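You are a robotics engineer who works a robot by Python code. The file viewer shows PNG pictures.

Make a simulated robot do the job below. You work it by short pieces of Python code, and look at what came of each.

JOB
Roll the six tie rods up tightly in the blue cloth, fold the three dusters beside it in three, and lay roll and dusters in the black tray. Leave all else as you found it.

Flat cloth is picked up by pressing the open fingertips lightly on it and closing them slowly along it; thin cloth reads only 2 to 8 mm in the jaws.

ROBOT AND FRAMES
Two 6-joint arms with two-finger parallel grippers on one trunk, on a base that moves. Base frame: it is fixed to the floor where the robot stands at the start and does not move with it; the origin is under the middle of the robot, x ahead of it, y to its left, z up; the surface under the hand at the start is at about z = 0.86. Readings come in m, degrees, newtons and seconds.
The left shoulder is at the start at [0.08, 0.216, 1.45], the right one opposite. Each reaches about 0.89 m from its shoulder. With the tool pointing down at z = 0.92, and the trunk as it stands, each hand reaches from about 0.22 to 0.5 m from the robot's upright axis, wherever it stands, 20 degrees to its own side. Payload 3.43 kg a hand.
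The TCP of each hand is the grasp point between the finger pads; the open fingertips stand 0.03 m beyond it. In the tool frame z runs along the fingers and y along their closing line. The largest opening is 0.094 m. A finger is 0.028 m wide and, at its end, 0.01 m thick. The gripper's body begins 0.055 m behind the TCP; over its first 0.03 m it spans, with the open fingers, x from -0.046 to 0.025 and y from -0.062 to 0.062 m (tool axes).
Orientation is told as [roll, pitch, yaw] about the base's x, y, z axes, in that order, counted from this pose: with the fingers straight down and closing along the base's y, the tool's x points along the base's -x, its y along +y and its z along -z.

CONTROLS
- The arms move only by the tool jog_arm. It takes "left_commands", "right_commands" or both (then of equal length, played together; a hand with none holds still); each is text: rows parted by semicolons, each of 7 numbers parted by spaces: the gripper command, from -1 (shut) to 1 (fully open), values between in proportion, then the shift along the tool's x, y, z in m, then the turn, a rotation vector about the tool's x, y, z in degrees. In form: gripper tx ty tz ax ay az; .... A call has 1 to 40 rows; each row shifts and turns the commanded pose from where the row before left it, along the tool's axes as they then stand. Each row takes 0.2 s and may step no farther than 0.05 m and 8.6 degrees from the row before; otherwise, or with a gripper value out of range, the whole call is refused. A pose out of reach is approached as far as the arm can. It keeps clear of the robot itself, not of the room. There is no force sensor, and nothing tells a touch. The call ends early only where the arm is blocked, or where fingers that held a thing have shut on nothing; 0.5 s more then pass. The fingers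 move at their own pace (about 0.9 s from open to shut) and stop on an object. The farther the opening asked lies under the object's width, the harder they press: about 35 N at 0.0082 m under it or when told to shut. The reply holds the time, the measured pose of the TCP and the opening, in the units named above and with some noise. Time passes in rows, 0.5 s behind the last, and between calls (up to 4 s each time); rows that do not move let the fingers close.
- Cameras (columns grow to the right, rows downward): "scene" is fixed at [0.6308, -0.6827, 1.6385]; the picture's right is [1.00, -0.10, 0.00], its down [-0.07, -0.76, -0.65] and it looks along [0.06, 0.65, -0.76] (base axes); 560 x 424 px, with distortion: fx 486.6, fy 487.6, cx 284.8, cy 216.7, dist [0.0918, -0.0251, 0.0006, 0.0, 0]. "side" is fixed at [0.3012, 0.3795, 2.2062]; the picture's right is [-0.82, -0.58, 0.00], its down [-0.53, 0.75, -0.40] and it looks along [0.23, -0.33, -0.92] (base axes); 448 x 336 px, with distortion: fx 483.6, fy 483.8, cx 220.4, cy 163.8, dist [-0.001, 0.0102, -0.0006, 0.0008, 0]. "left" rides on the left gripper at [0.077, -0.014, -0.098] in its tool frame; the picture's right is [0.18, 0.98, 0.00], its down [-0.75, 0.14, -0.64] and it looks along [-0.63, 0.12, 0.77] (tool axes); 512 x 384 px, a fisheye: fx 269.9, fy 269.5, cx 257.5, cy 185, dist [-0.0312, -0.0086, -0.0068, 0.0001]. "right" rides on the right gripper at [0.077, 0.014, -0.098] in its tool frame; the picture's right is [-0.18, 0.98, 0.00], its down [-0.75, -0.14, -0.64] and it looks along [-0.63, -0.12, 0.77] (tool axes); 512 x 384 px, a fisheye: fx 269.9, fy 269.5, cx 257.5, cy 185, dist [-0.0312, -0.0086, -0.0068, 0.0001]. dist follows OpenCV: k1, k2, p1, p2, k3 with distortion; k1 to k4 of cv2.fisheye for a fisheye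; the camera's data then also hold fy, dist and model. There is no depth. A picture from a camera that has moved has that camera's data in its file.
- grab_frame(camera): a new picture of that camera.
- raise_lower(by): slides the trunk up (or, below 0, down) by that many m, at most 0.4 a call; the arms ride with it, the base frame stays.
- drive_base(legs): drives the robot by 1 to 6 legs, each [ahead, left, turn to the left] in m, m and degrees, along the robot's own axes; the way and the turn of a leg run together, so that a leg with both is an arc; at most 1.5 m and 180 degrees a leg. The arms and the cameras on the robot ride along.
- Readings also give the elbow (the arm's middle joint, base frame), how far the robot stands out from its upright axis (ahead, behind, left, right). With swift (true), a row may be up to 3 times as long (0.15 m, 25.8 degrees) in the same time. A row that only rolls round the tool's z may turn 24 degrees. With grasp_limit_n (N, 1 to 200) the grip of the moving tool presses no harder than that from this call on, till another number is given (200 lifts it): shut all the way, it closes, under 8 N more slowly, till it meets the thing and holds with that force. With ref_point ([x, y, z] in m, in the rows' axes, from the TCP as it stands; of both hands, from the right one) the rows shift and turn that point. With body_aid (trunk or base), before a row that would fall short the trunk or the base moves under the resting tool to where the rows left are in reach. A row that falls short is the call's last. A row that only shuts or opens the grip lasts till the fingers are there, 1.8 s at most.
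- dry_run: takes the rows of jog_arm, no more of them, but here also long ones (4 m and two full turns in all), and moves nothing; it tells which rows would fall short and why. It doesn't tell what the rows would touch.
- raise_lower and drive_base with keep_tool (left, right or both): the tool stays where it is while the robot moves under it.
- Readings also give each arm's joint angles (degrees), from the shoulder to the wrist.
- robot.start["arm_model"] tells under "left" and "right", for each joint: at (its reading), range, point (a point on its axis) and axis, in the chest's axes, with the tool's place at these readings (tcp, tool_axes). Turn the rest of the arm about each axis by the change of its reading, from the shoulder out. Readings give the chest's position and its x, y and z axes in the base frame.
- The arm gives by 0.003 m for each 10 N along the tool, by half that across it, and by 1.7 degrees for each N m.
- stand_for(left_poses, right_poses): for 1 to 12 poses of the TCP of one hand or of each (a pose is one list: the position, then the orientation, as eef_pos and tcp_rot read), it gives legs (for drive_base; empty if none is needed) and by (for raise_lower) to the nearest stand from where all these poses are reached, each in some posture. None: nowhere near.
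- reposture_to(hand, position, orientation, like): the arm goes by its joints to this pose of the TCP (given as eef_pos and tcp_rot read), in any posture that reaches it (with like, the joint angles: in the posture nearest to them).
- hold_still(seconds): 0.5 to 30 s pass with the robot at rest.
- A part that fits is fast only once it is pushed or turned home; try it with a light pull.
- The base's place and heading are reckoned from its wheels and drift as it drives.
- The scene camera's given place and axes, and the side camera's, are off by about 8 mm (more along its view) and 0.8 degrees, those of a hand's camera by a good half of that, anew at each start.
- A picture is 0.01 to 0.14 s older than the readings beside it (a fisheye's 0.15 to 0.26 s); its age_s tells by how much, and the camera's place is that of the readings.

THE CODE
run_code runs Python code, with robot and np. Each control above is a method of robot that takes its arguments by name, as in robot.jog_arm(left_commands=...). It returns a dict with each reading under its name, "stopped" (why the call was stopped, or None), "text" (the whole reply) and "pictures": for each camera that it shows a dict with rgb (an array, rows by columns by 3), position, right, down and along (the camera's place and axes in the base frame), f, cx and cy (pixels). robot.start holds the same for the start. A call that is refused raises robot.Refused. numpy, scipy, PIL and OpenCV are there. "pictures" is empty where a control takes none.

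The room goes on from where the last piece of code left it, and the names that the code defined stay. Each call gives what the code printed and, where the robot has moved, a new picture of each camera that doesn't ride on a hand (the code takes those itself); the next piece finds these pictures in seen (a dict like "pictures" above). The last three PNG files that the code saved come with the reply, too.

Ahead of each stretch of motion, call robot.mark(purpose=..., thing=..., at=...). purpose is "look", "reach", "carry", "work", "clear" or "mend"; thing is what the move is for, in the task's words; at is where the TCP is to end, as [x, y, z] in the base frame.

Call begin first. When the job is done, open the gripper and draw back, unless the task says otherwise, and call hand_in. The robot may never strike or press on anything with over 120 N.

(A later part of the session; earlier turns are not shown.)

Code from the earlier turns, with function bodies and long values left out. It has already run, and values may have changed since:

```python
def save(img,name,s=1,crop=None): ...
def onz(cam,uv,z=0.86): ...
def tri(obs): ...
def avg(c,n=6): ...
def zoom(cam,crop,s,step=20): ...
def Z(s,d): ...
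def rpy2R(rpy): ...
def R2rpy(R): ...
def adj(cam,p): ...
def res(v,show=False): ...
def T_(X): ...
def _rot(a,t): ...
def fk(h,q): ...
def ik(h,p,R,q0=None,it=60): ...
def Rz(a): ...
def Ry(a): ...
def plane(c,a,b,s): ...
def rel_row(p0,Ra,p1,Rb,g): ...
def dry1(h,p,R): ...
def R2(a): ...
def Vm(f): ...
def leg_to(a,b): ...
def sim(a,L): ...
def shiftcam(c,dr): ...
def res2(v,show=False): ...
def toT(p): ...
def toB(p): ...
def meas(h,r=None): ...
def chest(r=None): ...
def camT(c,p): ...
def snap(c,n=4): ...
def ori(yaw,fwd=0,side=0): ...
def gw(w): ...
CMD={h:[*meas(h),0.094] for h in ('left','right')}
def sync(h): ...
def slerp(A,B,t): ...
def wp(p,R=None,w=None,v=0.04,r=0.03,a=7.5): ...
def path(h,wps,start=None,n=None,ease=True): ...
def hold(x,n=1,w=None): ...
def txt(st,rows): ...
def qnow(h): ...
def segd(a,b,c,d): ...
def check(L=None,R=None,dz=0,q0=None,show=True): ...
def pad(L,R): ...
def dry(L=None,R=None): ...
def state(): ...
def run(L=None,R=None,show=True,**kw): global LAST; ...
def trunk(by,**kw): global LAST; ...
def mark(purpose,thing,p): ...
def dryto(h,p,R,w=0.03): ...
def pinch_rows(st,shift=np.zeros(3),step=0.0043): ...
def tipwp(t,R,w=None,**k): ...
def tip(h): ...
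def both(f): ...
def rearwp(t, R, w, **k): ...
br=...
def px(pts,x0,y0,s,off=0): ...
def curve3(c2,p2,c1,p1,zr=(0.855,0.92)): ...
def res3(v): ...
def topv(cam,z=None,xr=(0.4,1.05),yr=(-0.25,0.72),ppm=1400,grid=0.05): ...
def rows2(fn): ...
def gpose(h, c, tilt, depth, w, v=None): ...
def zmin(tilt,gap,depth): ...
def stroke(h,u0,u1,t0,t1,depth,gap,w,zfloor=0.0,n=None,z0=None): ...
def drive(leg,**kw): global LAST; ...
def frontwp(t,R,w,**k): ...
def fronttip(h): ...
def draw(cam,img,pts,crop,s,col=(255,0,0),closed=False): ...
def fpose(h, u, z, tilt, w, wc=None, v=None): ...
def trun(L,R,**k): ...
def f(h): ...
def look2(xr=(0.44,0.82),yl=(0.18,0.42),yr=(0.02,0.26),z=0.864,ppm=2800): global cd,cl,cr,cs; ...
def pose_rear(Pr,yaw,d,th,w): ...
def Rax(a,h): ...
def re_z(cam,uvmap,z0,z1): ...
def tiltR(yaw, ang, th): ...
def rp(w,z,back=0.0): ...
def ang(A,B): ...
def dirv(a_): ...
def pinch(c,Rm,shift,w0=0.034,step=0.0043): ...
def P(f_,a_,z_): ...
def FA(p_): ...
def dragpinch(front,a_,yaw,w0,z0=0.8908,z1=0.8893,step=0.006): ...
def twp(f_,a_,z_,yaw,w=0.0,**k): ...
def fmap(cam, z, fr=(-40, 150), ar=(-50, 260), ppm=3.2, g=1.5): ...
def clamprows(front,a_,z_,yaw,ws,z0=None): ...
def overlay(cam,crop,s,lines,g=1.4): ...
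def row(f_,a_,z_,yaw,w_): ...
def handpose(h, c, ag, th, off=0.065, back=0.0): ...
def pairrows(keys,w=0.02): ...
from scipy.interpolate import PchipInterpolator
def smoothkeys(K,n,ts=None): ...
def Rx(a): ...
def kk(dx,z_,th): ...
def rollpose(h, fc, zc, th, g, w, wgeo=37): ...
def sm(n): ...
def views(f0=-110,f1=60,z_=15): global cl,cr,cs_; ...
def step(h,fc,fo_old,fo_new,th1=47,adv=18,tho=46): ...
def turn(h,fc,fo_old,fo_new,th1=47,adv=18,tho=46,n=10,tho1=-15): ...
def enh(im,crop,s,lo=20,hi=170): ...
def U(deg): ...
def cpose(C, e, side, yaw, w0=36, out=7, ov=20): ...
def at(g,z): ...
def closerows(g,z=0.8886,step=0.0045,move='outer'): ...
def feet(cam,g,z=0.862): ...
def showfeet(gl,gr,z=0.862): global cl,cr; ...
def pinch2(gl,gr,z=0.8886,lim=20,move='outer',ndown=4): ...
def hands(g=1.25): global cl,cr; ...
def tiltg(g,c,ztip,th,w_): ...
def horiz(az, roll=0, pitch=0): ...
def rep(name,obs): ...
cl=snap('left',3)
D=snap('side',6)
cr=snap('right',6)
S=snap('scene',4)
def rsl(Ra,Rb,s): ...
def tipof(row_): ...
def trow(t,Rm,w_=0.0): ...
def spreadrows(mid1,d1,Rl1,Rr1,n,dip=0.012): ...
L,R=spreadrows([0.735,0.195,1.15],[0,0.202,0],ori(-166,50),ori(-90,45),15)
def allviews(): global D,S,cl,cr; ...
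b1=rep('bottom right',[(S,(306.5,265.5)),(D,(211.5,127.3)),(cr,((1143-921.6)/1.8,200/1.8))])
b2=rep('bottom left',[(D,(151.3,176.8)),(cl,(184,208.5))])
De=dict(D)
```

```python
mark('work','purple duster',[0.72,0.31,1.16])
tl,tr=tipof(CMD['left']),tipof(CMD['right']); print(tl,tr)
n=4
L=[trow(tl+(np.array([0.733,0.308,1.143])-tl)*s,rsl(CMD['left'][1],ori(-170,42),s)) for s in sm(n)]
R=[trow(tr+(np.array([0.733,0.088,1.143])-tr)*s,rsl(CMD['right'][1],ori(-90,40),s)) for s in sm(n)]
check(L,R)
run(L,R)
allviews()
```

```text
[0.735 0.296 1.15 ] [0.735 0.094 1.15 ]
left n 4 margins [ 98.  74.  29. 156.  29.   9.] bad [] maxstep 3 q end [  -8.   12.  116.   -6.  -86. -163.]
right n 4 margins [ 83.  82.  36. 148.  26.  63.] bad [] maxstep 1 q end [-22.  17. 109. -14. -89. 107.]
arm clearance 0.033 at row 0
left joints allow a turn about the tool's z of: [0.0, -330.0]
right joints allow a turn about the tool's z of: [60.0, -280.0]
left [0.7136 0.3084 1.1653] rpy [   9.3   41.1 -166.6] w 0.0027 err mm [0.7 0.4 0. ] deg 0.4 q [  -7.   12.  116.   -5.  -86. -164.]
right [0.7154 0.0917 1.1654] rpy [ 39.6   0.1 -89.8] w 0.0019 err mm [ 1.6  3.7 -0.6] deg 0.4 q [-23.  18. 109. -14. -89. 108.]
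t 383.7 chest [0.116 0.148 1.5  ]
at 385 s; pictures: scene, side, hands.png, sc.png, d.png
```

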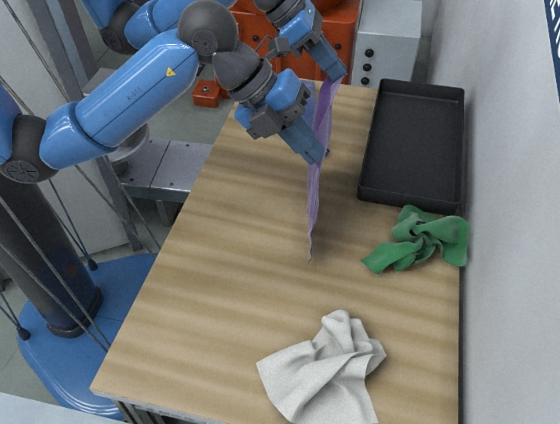

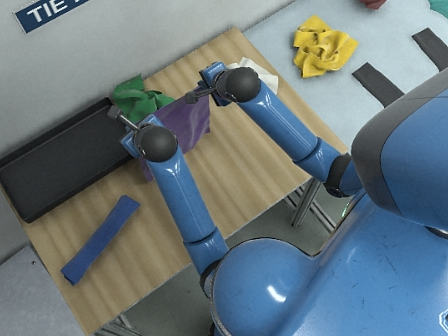

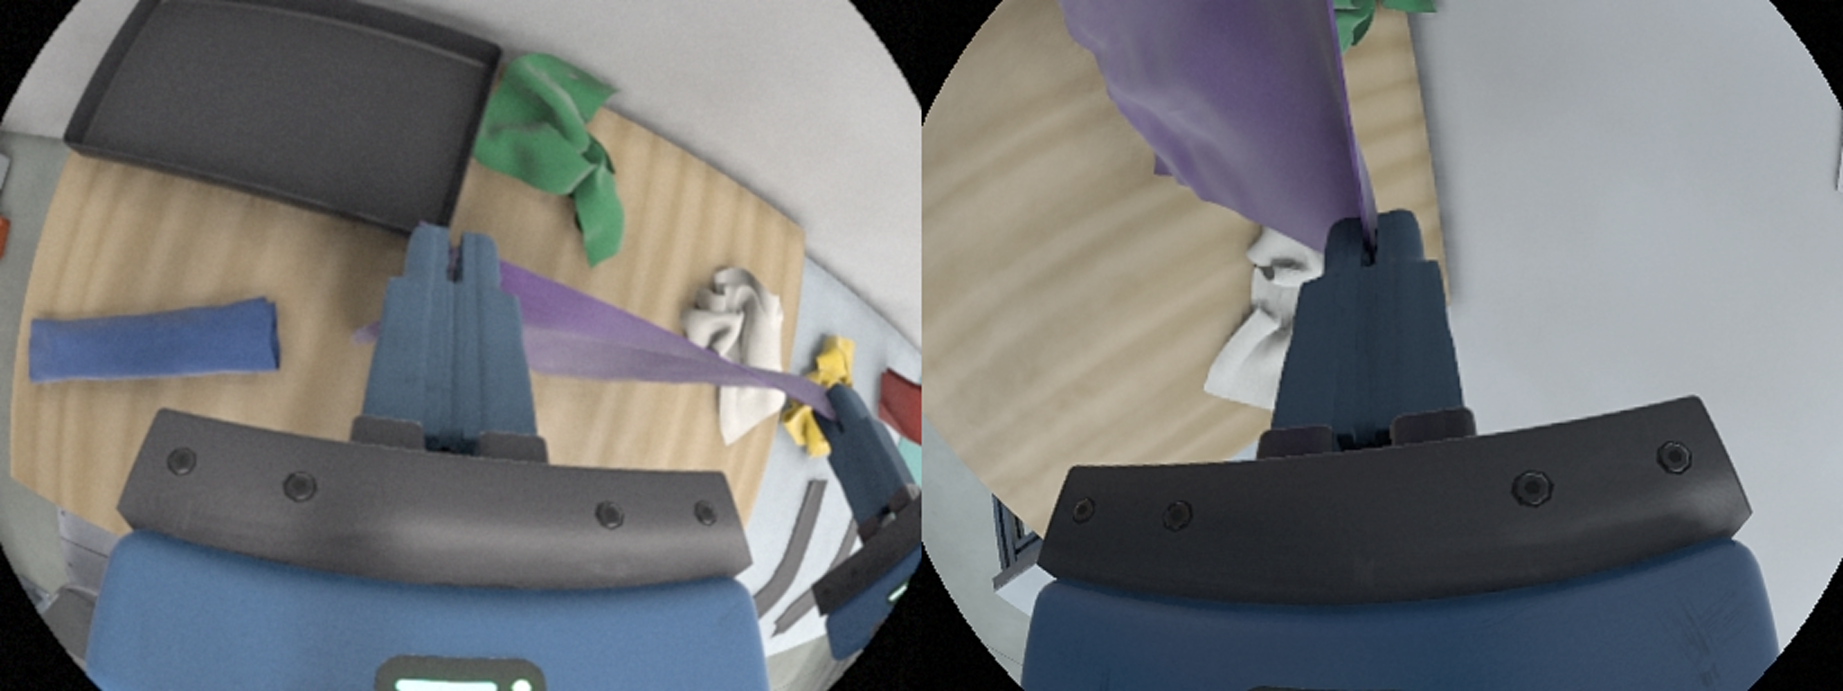

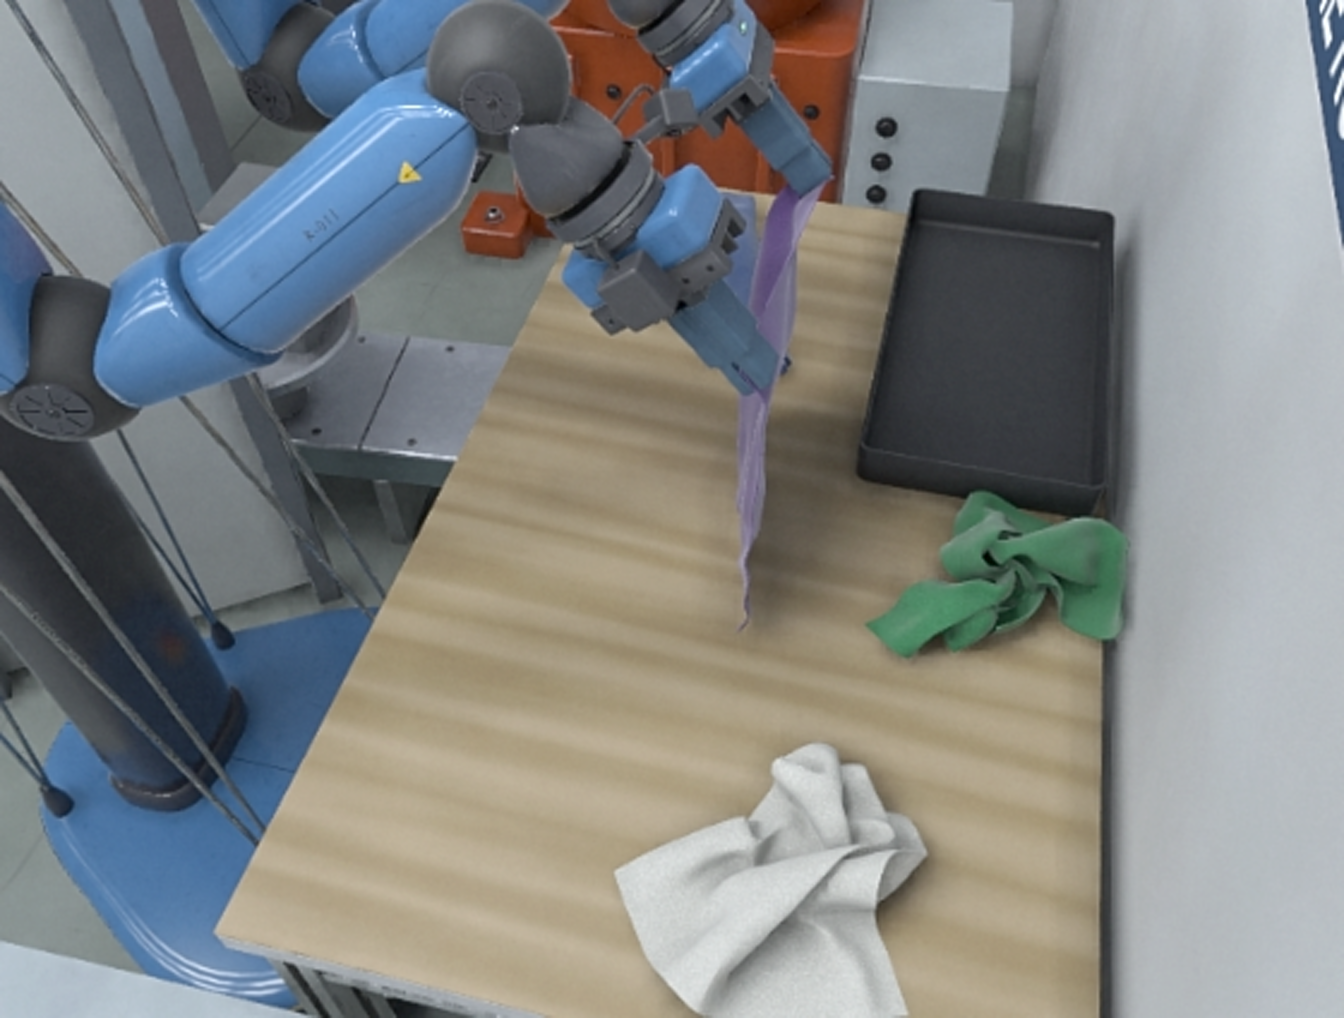

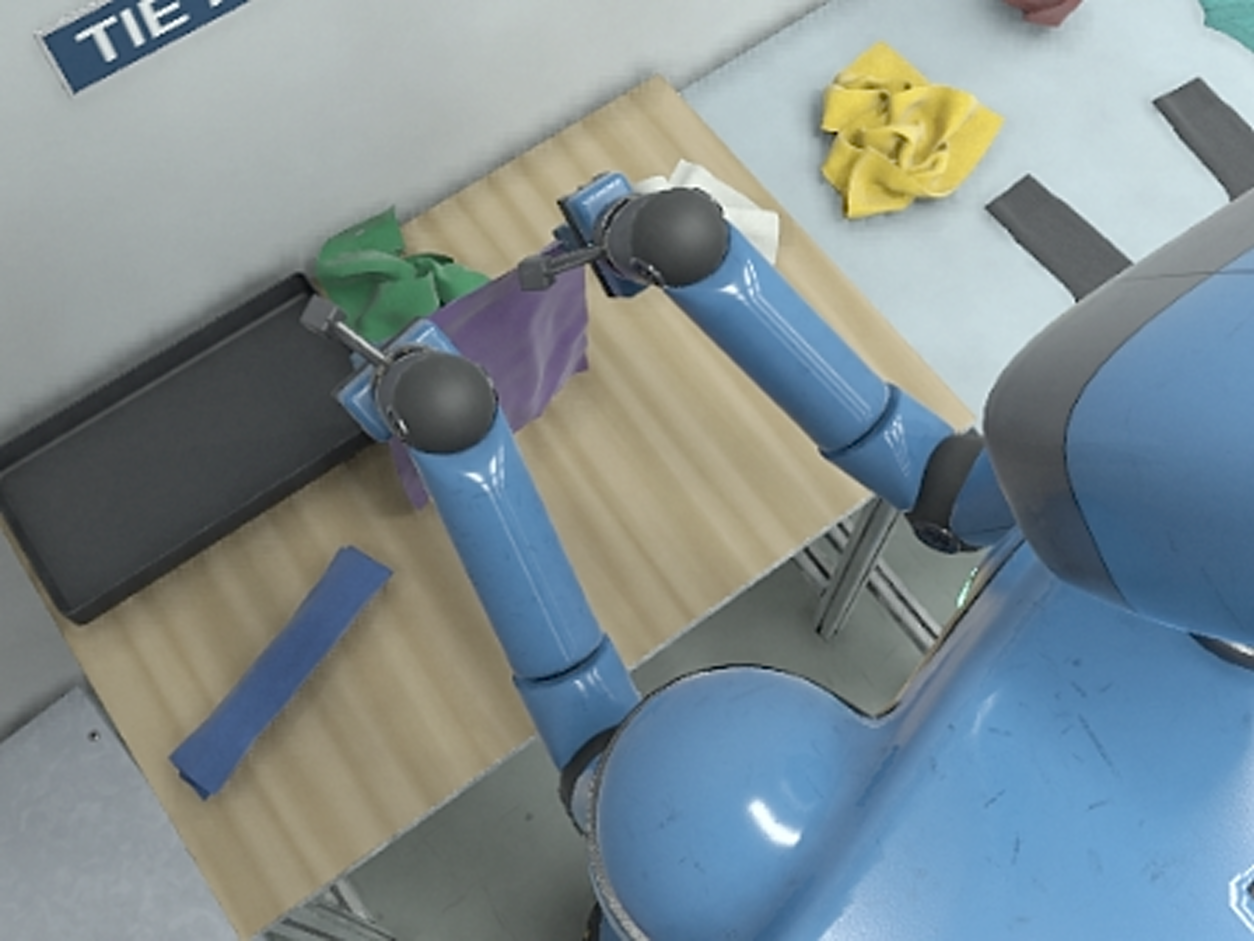

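```python
def layrows(K,n,vl,vr,Rlf,Rrf,ts=None,dl=(0,0),dr=(0,0)):
    # K rows: [u,z_tip,tilt_left,tilt_right]
    K=np.array(K,float)
    if ts is None:
        d=np.r_[0,np.cumsum(np.linalg.norm(np.diff(K[:,:2],axis=0),axis=1))]; ts=d/d[-1]
    s=np.linspace(0,1,n+1)[1:]; s=0.6*s+0.4*(3*s**2-2*s**3)
    Q=PchipInterpolator(ts,K)(s); L=[];R=[]
    for q,s_ in zip(Q,s):
        L.append(trow([q[0]+dl[0]*s_,vl,q[1]+dl[1]*s_],Rlf(q[2]))); R.append(trow([q[0]+dr[0]*s_,vr,q[1]+dr[1]*s_],Rrf(q[3])))
    return L,R
K=[[0.733,1.143,42,40],[0.705,1.125,39,37],[0.665,1.098,34,33],[0.60,1.035,26,26],[0.505,0.940,15,15]]
L,R=layrows(K,16,0.307,0.090,lambda t:ori(-170,t),lambda t:ori(-90,t))
check(L,R)
mark('work','purple duster',L[-1][0])
run(L,R)
allviews()
```

```text
left n 16 margins [ 95.  50.  25. 158.  23.   9.] bad [] maxstep 2 q end [ -12.  -16.  118.   -3.  -87. -157.]
right n 16 margins [ 74.  57.  31. 150.  21.  51.] bad [] maxstep 2 q end [-33.  -9. 111.  -8. -89. 121.]
arm clearance 0.043 at row 11
left joints allow a turn about the tool's z of: [10.0, -330.0]
right joints allow a turn about the tool's z of: [50.0, -290.0]
left [0.4981 0.3079 0.9693] rpy [   2.7   14.7 -169.7] w 0.0027 err mm [0.9 0.9 0.3] deg 0.1 q [ -12.  -16.  118.   -3.  -87. -158.]
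right [0.4979 0.0925 0.9696] rpy [ 14.9  -0.3 -89.8] w 0.0019 err mm [0.6 2.5 0.6] deg 0.4 q [-33.  -9. 111.  -8. -90. 122.]
t 388.5 chest [0.115 0.148 1.5  ]
at 389 s; pictures: scene, side, hands.png, sc.png, d.png
```

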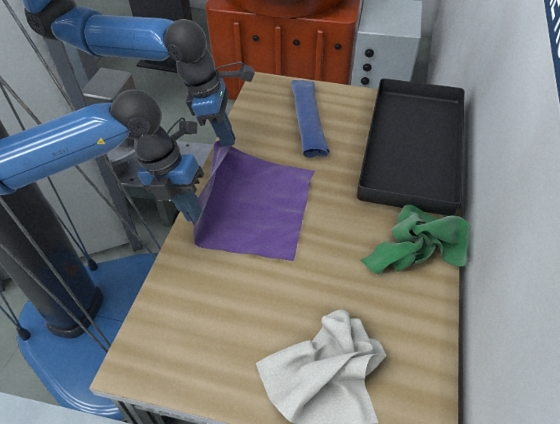

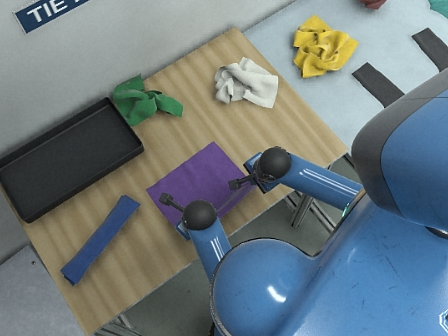

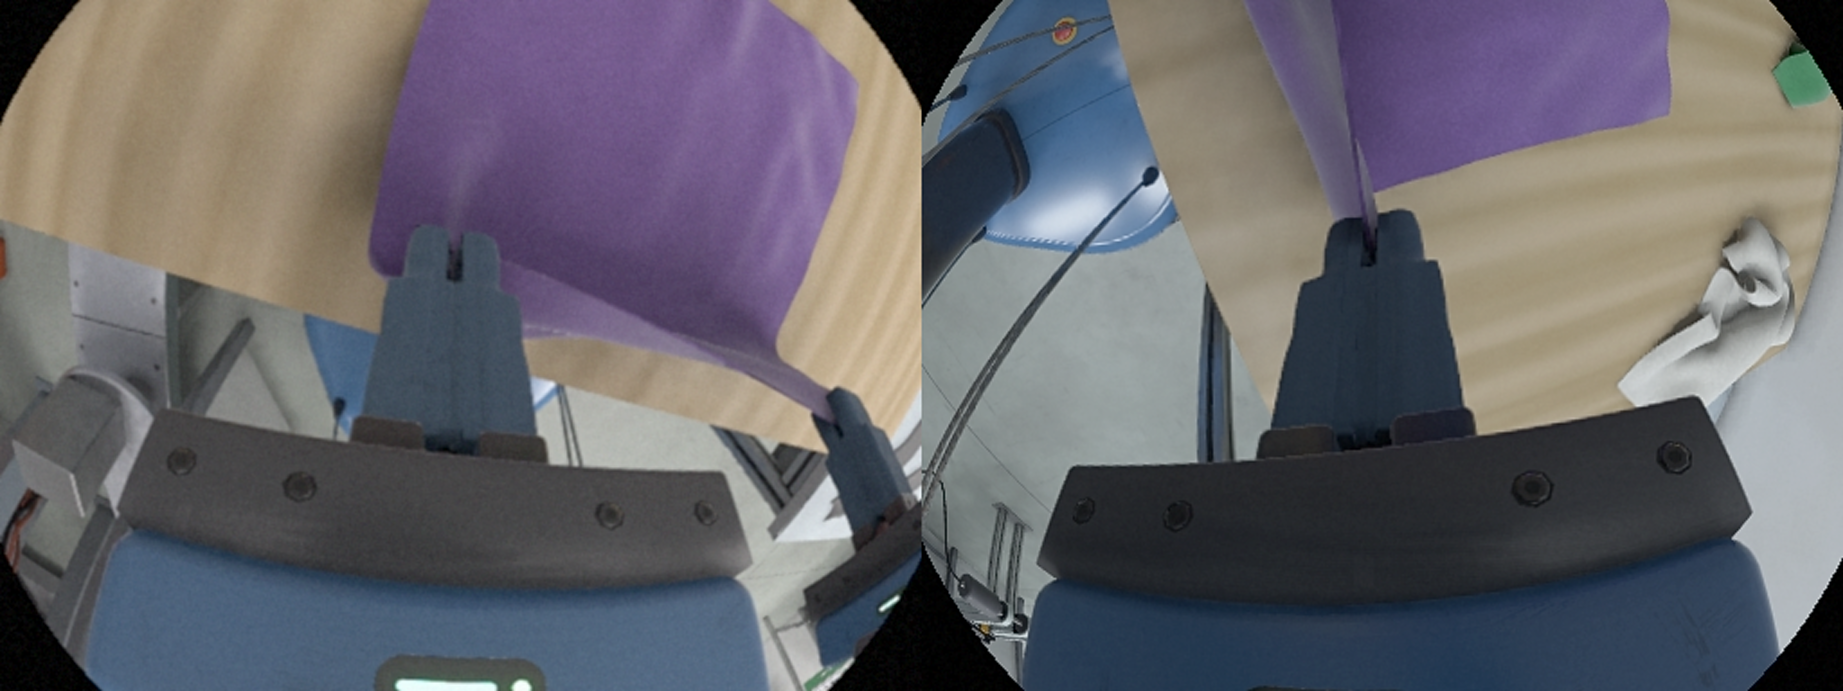

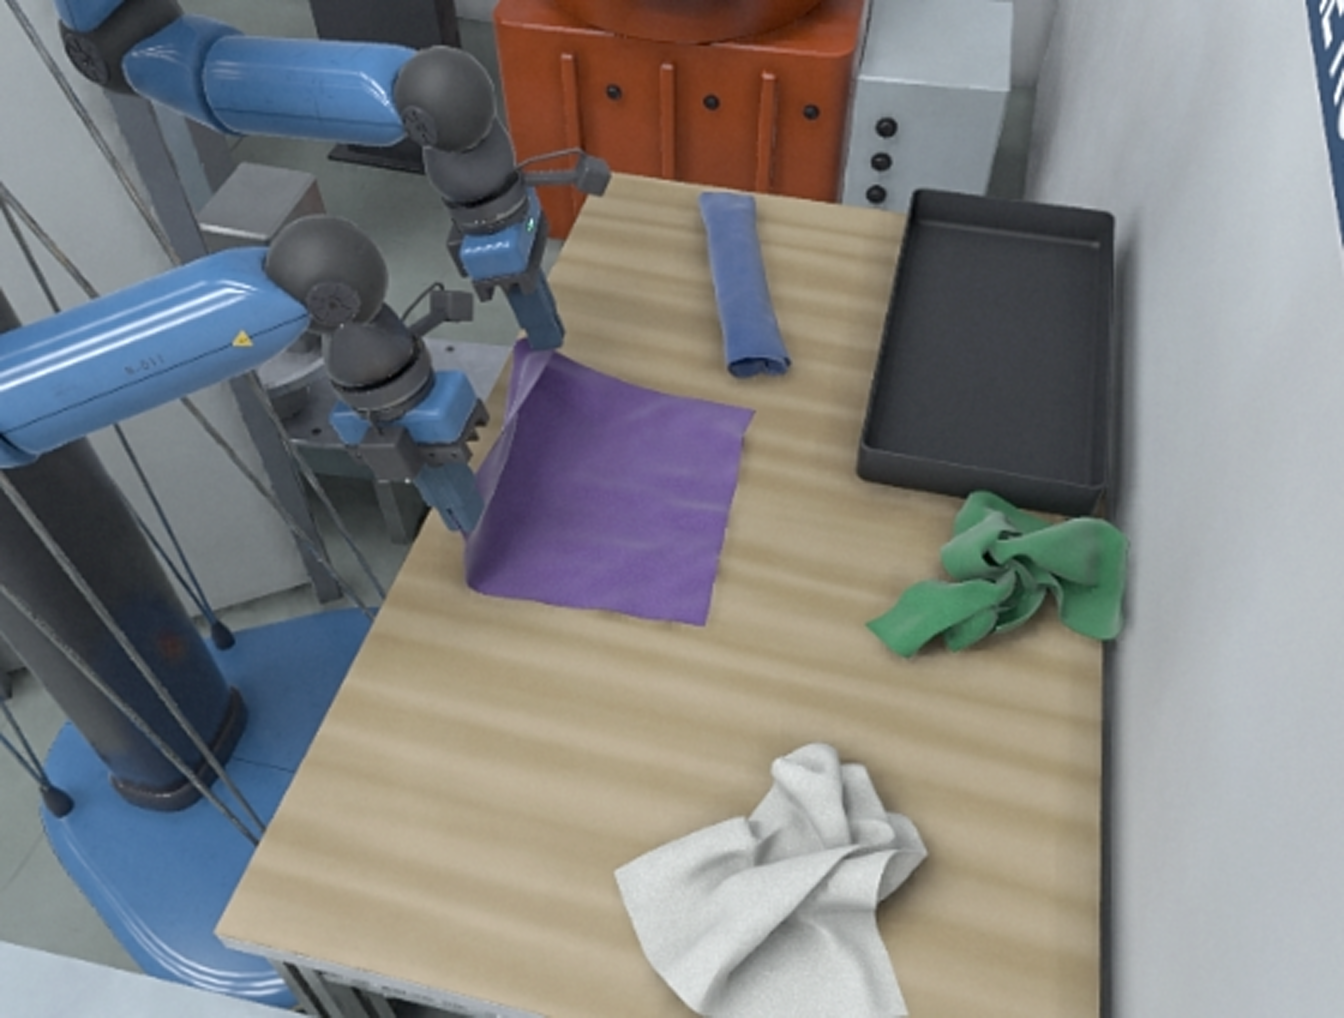

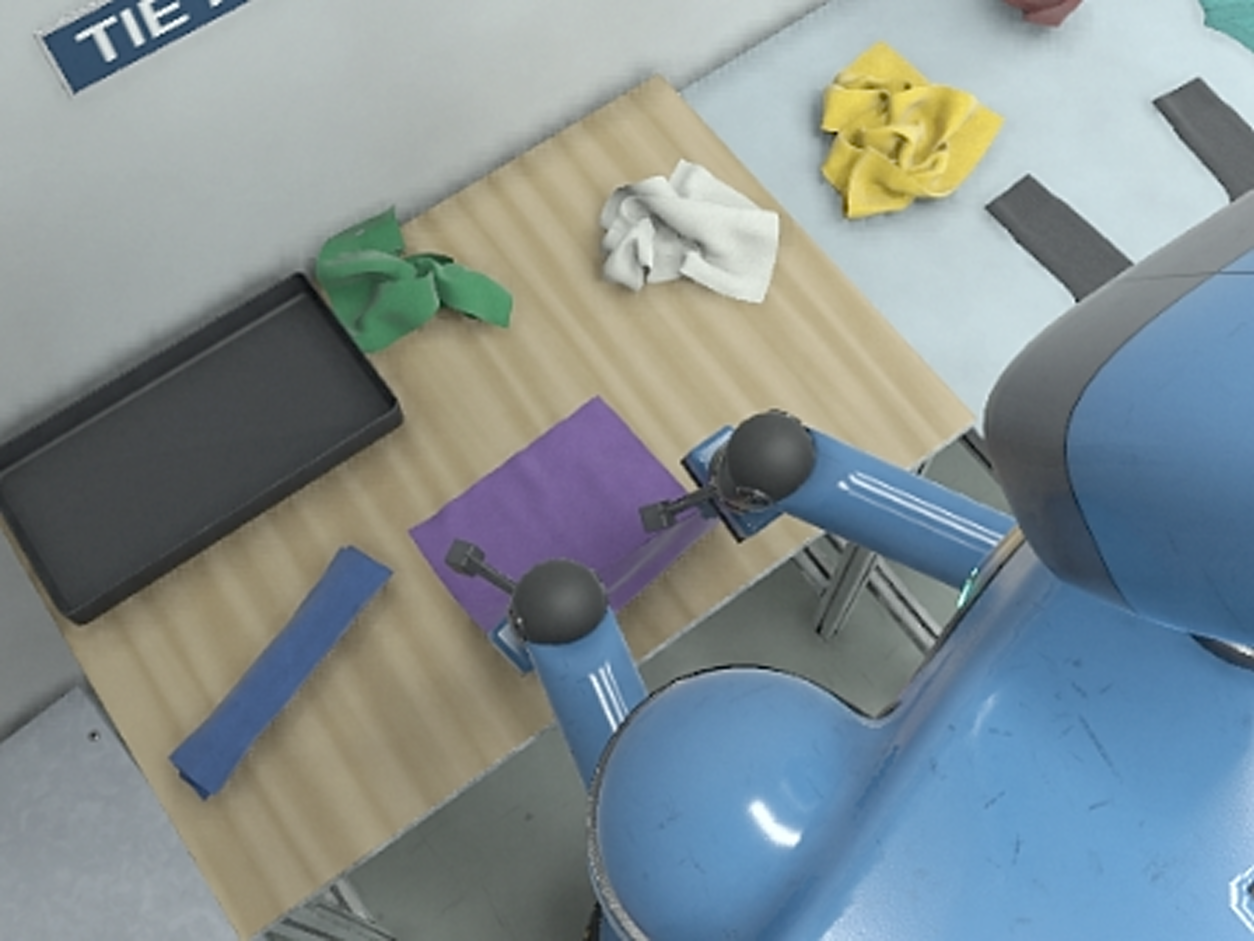

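```python
kw=dict(xr=(0.42,0.78),yr=(0.0,0.42),ppm=2000,grid=0.05)
a=topv(S,**kw);b=topv(D,**kw)
save(np.hstack([a,b]),'top.png')
a=topv(cl,**kw);b=topv(cr,**kw)
save(np.hstack([a,b]),'top2.png')
for nm,c,uv in (('S fr',S,(706/2.4,626/2.4)),('S fl',S,(755/2.4,410/2.4)),('D fr',D,(598/2.8,396/2.8)),('D fl',D,(410/2.8,530/2.8)),('cr fr',cr,((1669-921.6)/1.8,114/1.8)),('cl fr',cl,(859/1.8,85/1.8))):
    print(nm,onz(c,np.array(uv)-0.5,0.862).round(4))
```

```text
S fr [0.7044 0.0916 0.862 ]
S fl [0.6937 0.3467 0.862 ]
D fr [0.7026 0.0933 0.862 ]
D fl [0.6914 0.3452 0.862 ]
cr fr [0.6978 0.0912 0.862 ]
cl fr [0.6979 0.0903 0.862 ]
at 389 s; pictures: top.png, top2.png
```

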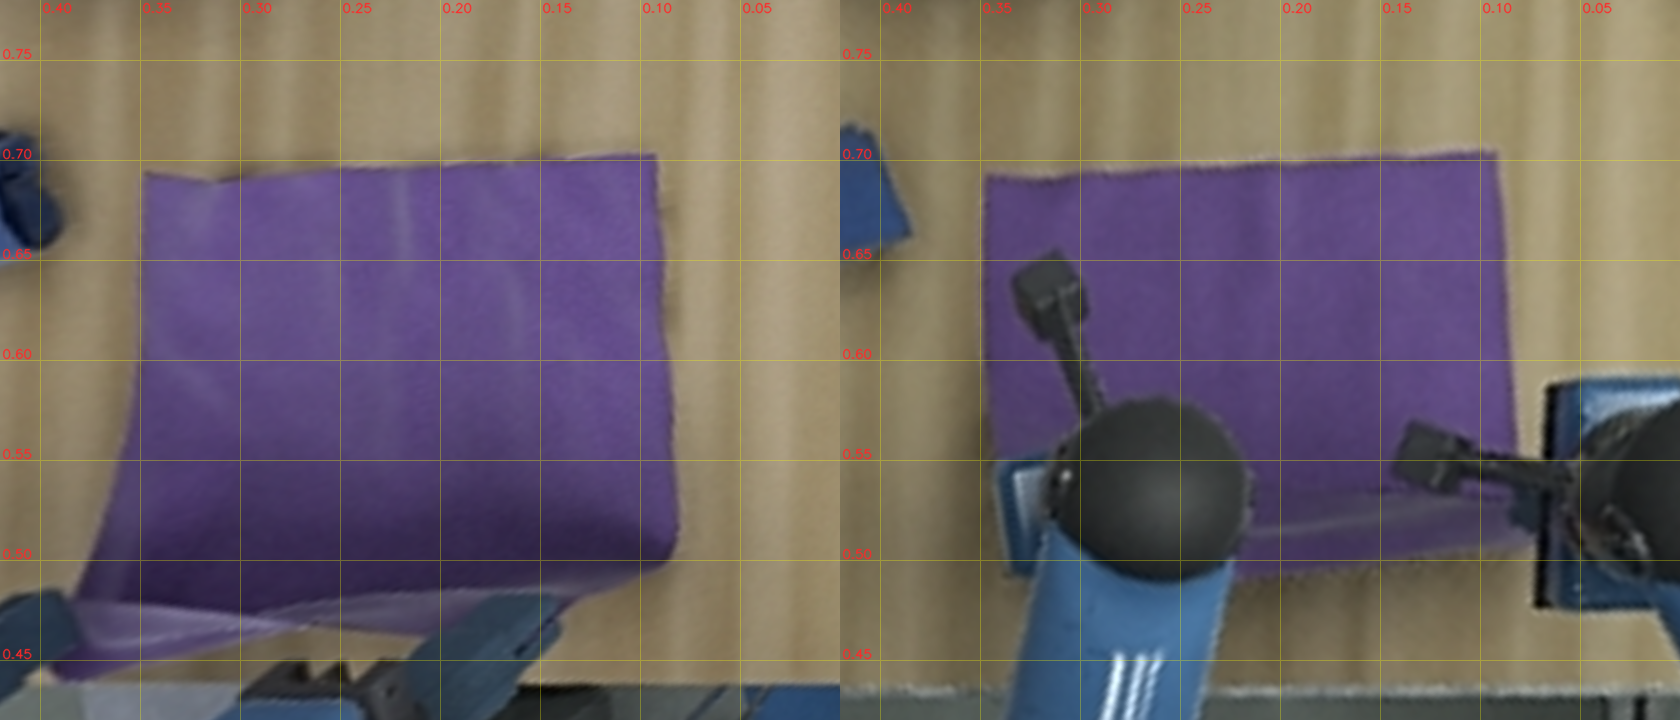

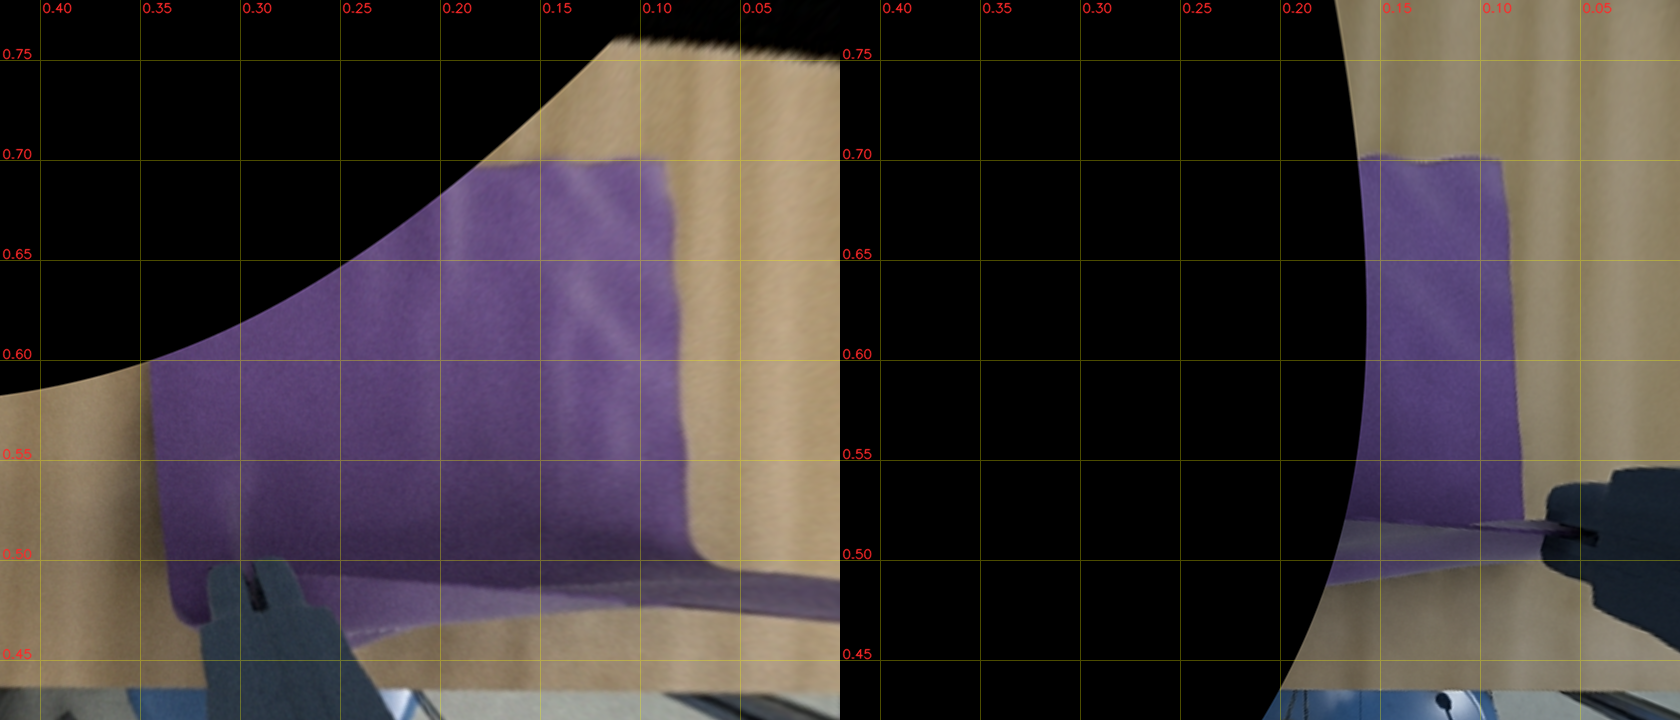

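```python
def keyrows(K,n,Rf,ts=None,w=0.0):
    # K rows: [u,v,z_tip,yaw,tilt]
    K=np.array(K,float)
    if ts is None:
        d=np.r_[0,np.cumsum(np.linalg.norm(np.diff(K[:,:3],axis=0),axis=1))]; ts=d/d[-1]
    s=np.linspace(0,1,n+1)[1:]; s=0.6*s+0.4*(3*s**2-2*s**3)
    return [trow(q[:3],Rf(q[3],q[4]),w) for q in PchipInterpolator(ts,K)(s)]
ts=[0,0.36,0.72,1]
L=keyrows([[0.505,0.307,0.940,-170,15],[0.541,0.309,0.925,-172,9],[0.570,0.311,0.895,-174,3],[0.583,0.312,0.866,-175,0]],9,ori,ts)
R=keyrows([[0.505,0.090,0.940,-90,15],[0.540,0.093,0.922,-89,5],[0.567,0.095,0.893,-88,-6],[0.580,0.096,0.868,-88,-12]],9,ori,ts)
check(L,R)
```

```text
left n 9 margins [ 96.  52.  32. 161.  22.   5.] bad [] maxstep 5 q end [  -7.    6.   84.   -0.  -89. -167.]
right n 9 margins [ 76.  59.  38. 158.  17.  52.] bad [] maxstep 7 q end [-21.  19.  64.   4. -95. 109.]
arm clearance 0.042 at row 2
at 389 s; pictures: none, as the robot has not moved
```

```python
mark('work','purple duster',L[-1][0])
run(L,R)
allviews()
a=topv(S,**kw);b=topv(cl,**kw);c=topv(cr,**kw)
save(np.hstack([a,b,c]),'top.png',0.8)
save(np.hstack([br(cl['rgb'],1.3),br(cr['rgb'],1.3)]),'hands.png',1.8)
save(br(S['rgb'],1.3),'sc.png',6,(160,110,360,290))
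```

```text
left joints allow a turn about the tool's z of: [0.0, -340.0]
right joints allow a turn about the tool's z of: [60.0, -280.0]
left [0.5834 0.3133 0.8966] rpy [   0.3    0.1 -174.8] w 0.0027 err mm [0.4 1.3 0.6] deg 0.4 q [  -7.    6.   84.    0.  -89. -168.]
right [0.5871 0.0977 0.8988] rpy [-12.1   0.5 -88.1] w 0.0019 err mm [0.9 1.7 1.5] deg 0.2 q [-21.  20.  64.   4. -95. 109.]
t 391.0 chest [0.115 0.148 1.5  ]
at 391 s; pictures: scene, side, d.png, hands.png, sc.png
```

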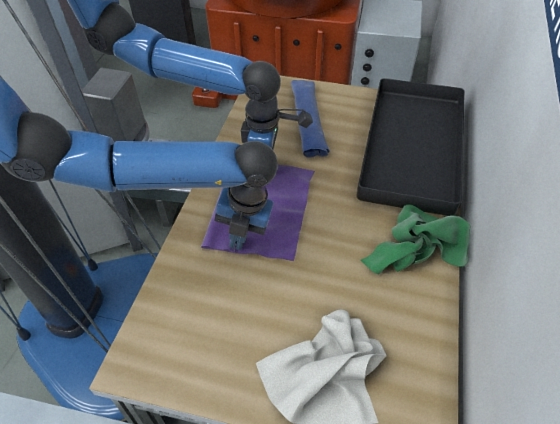

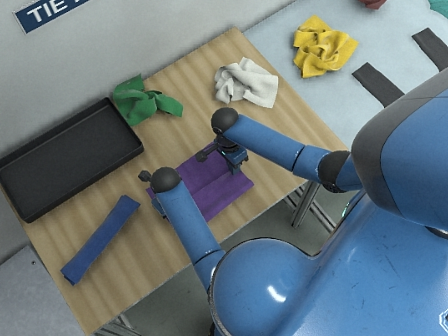

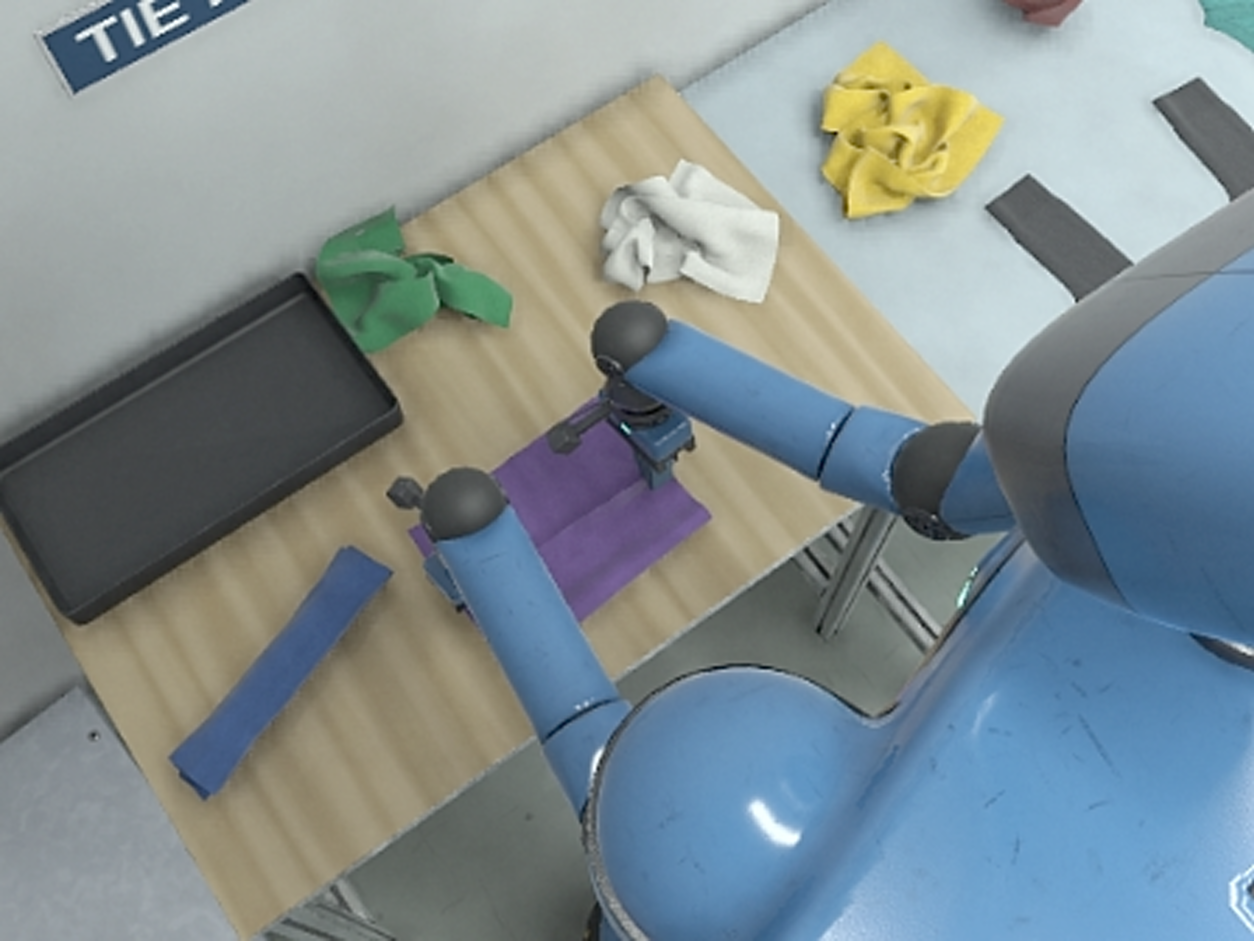

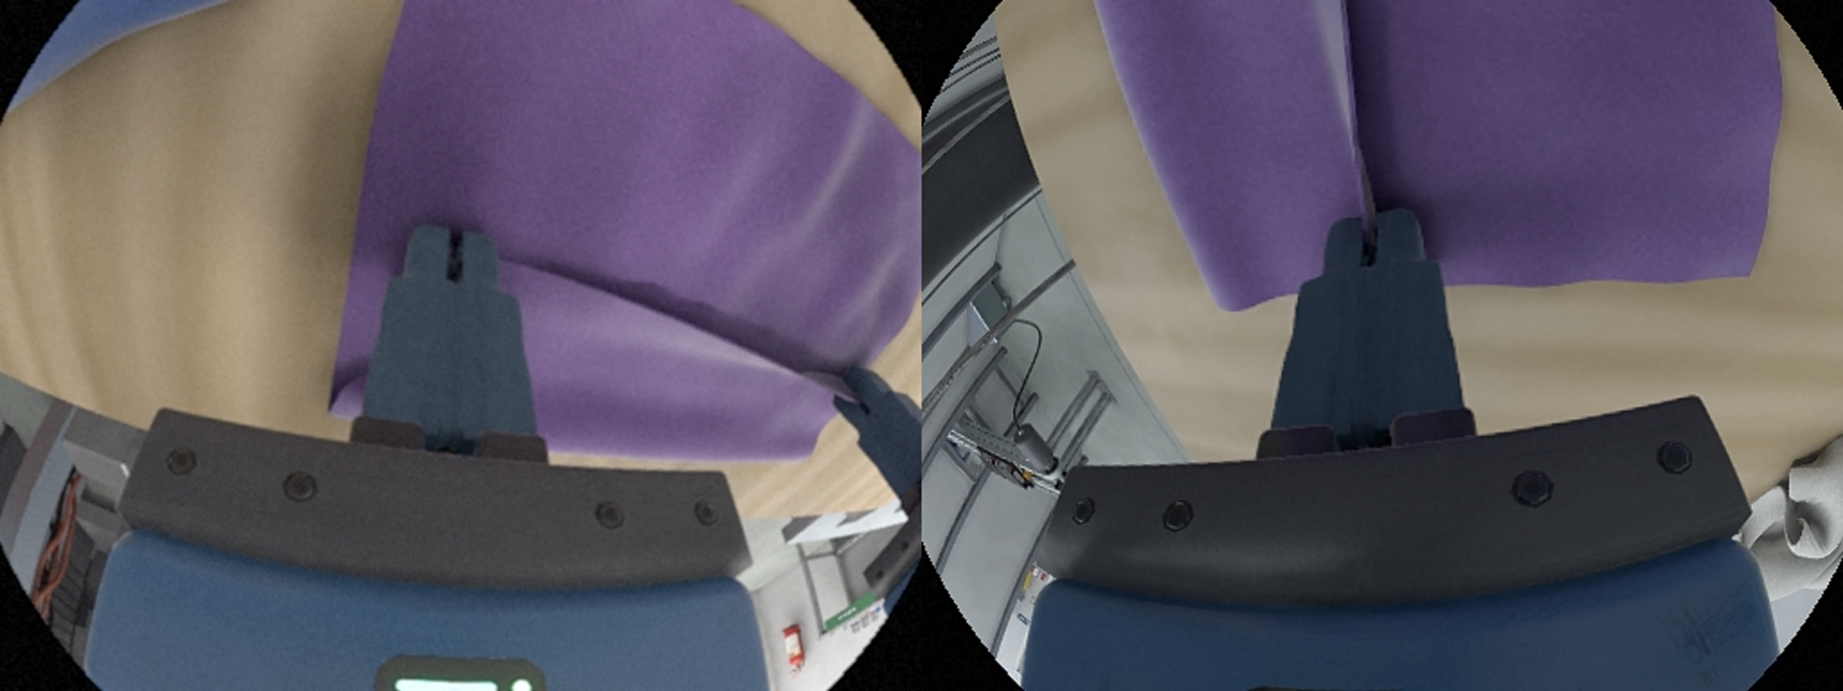

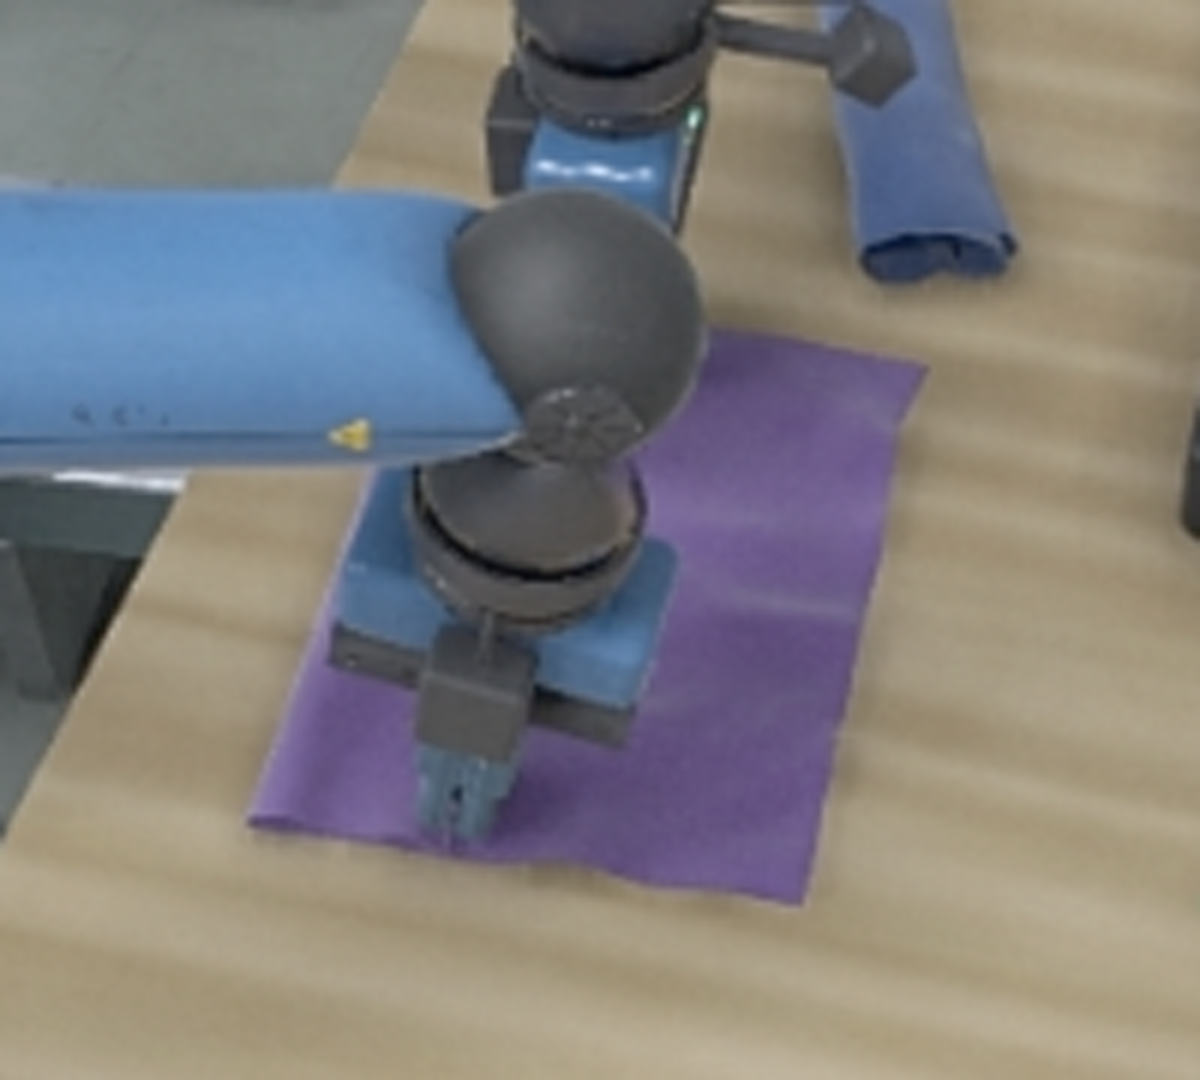

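```python
a=topv(cl,z=0.865,**kw);c=topv(cr,z=0.865,**kw)
save(np.hstack([a,c]),'top2.png')
a=topv(S,z=0.865,**kw);c=topv(D,z=0.865,**kw)
save(np.hstack([a,c]),'top.png')
```

```text
at 391 s; pictures: top2.png, top.png
```

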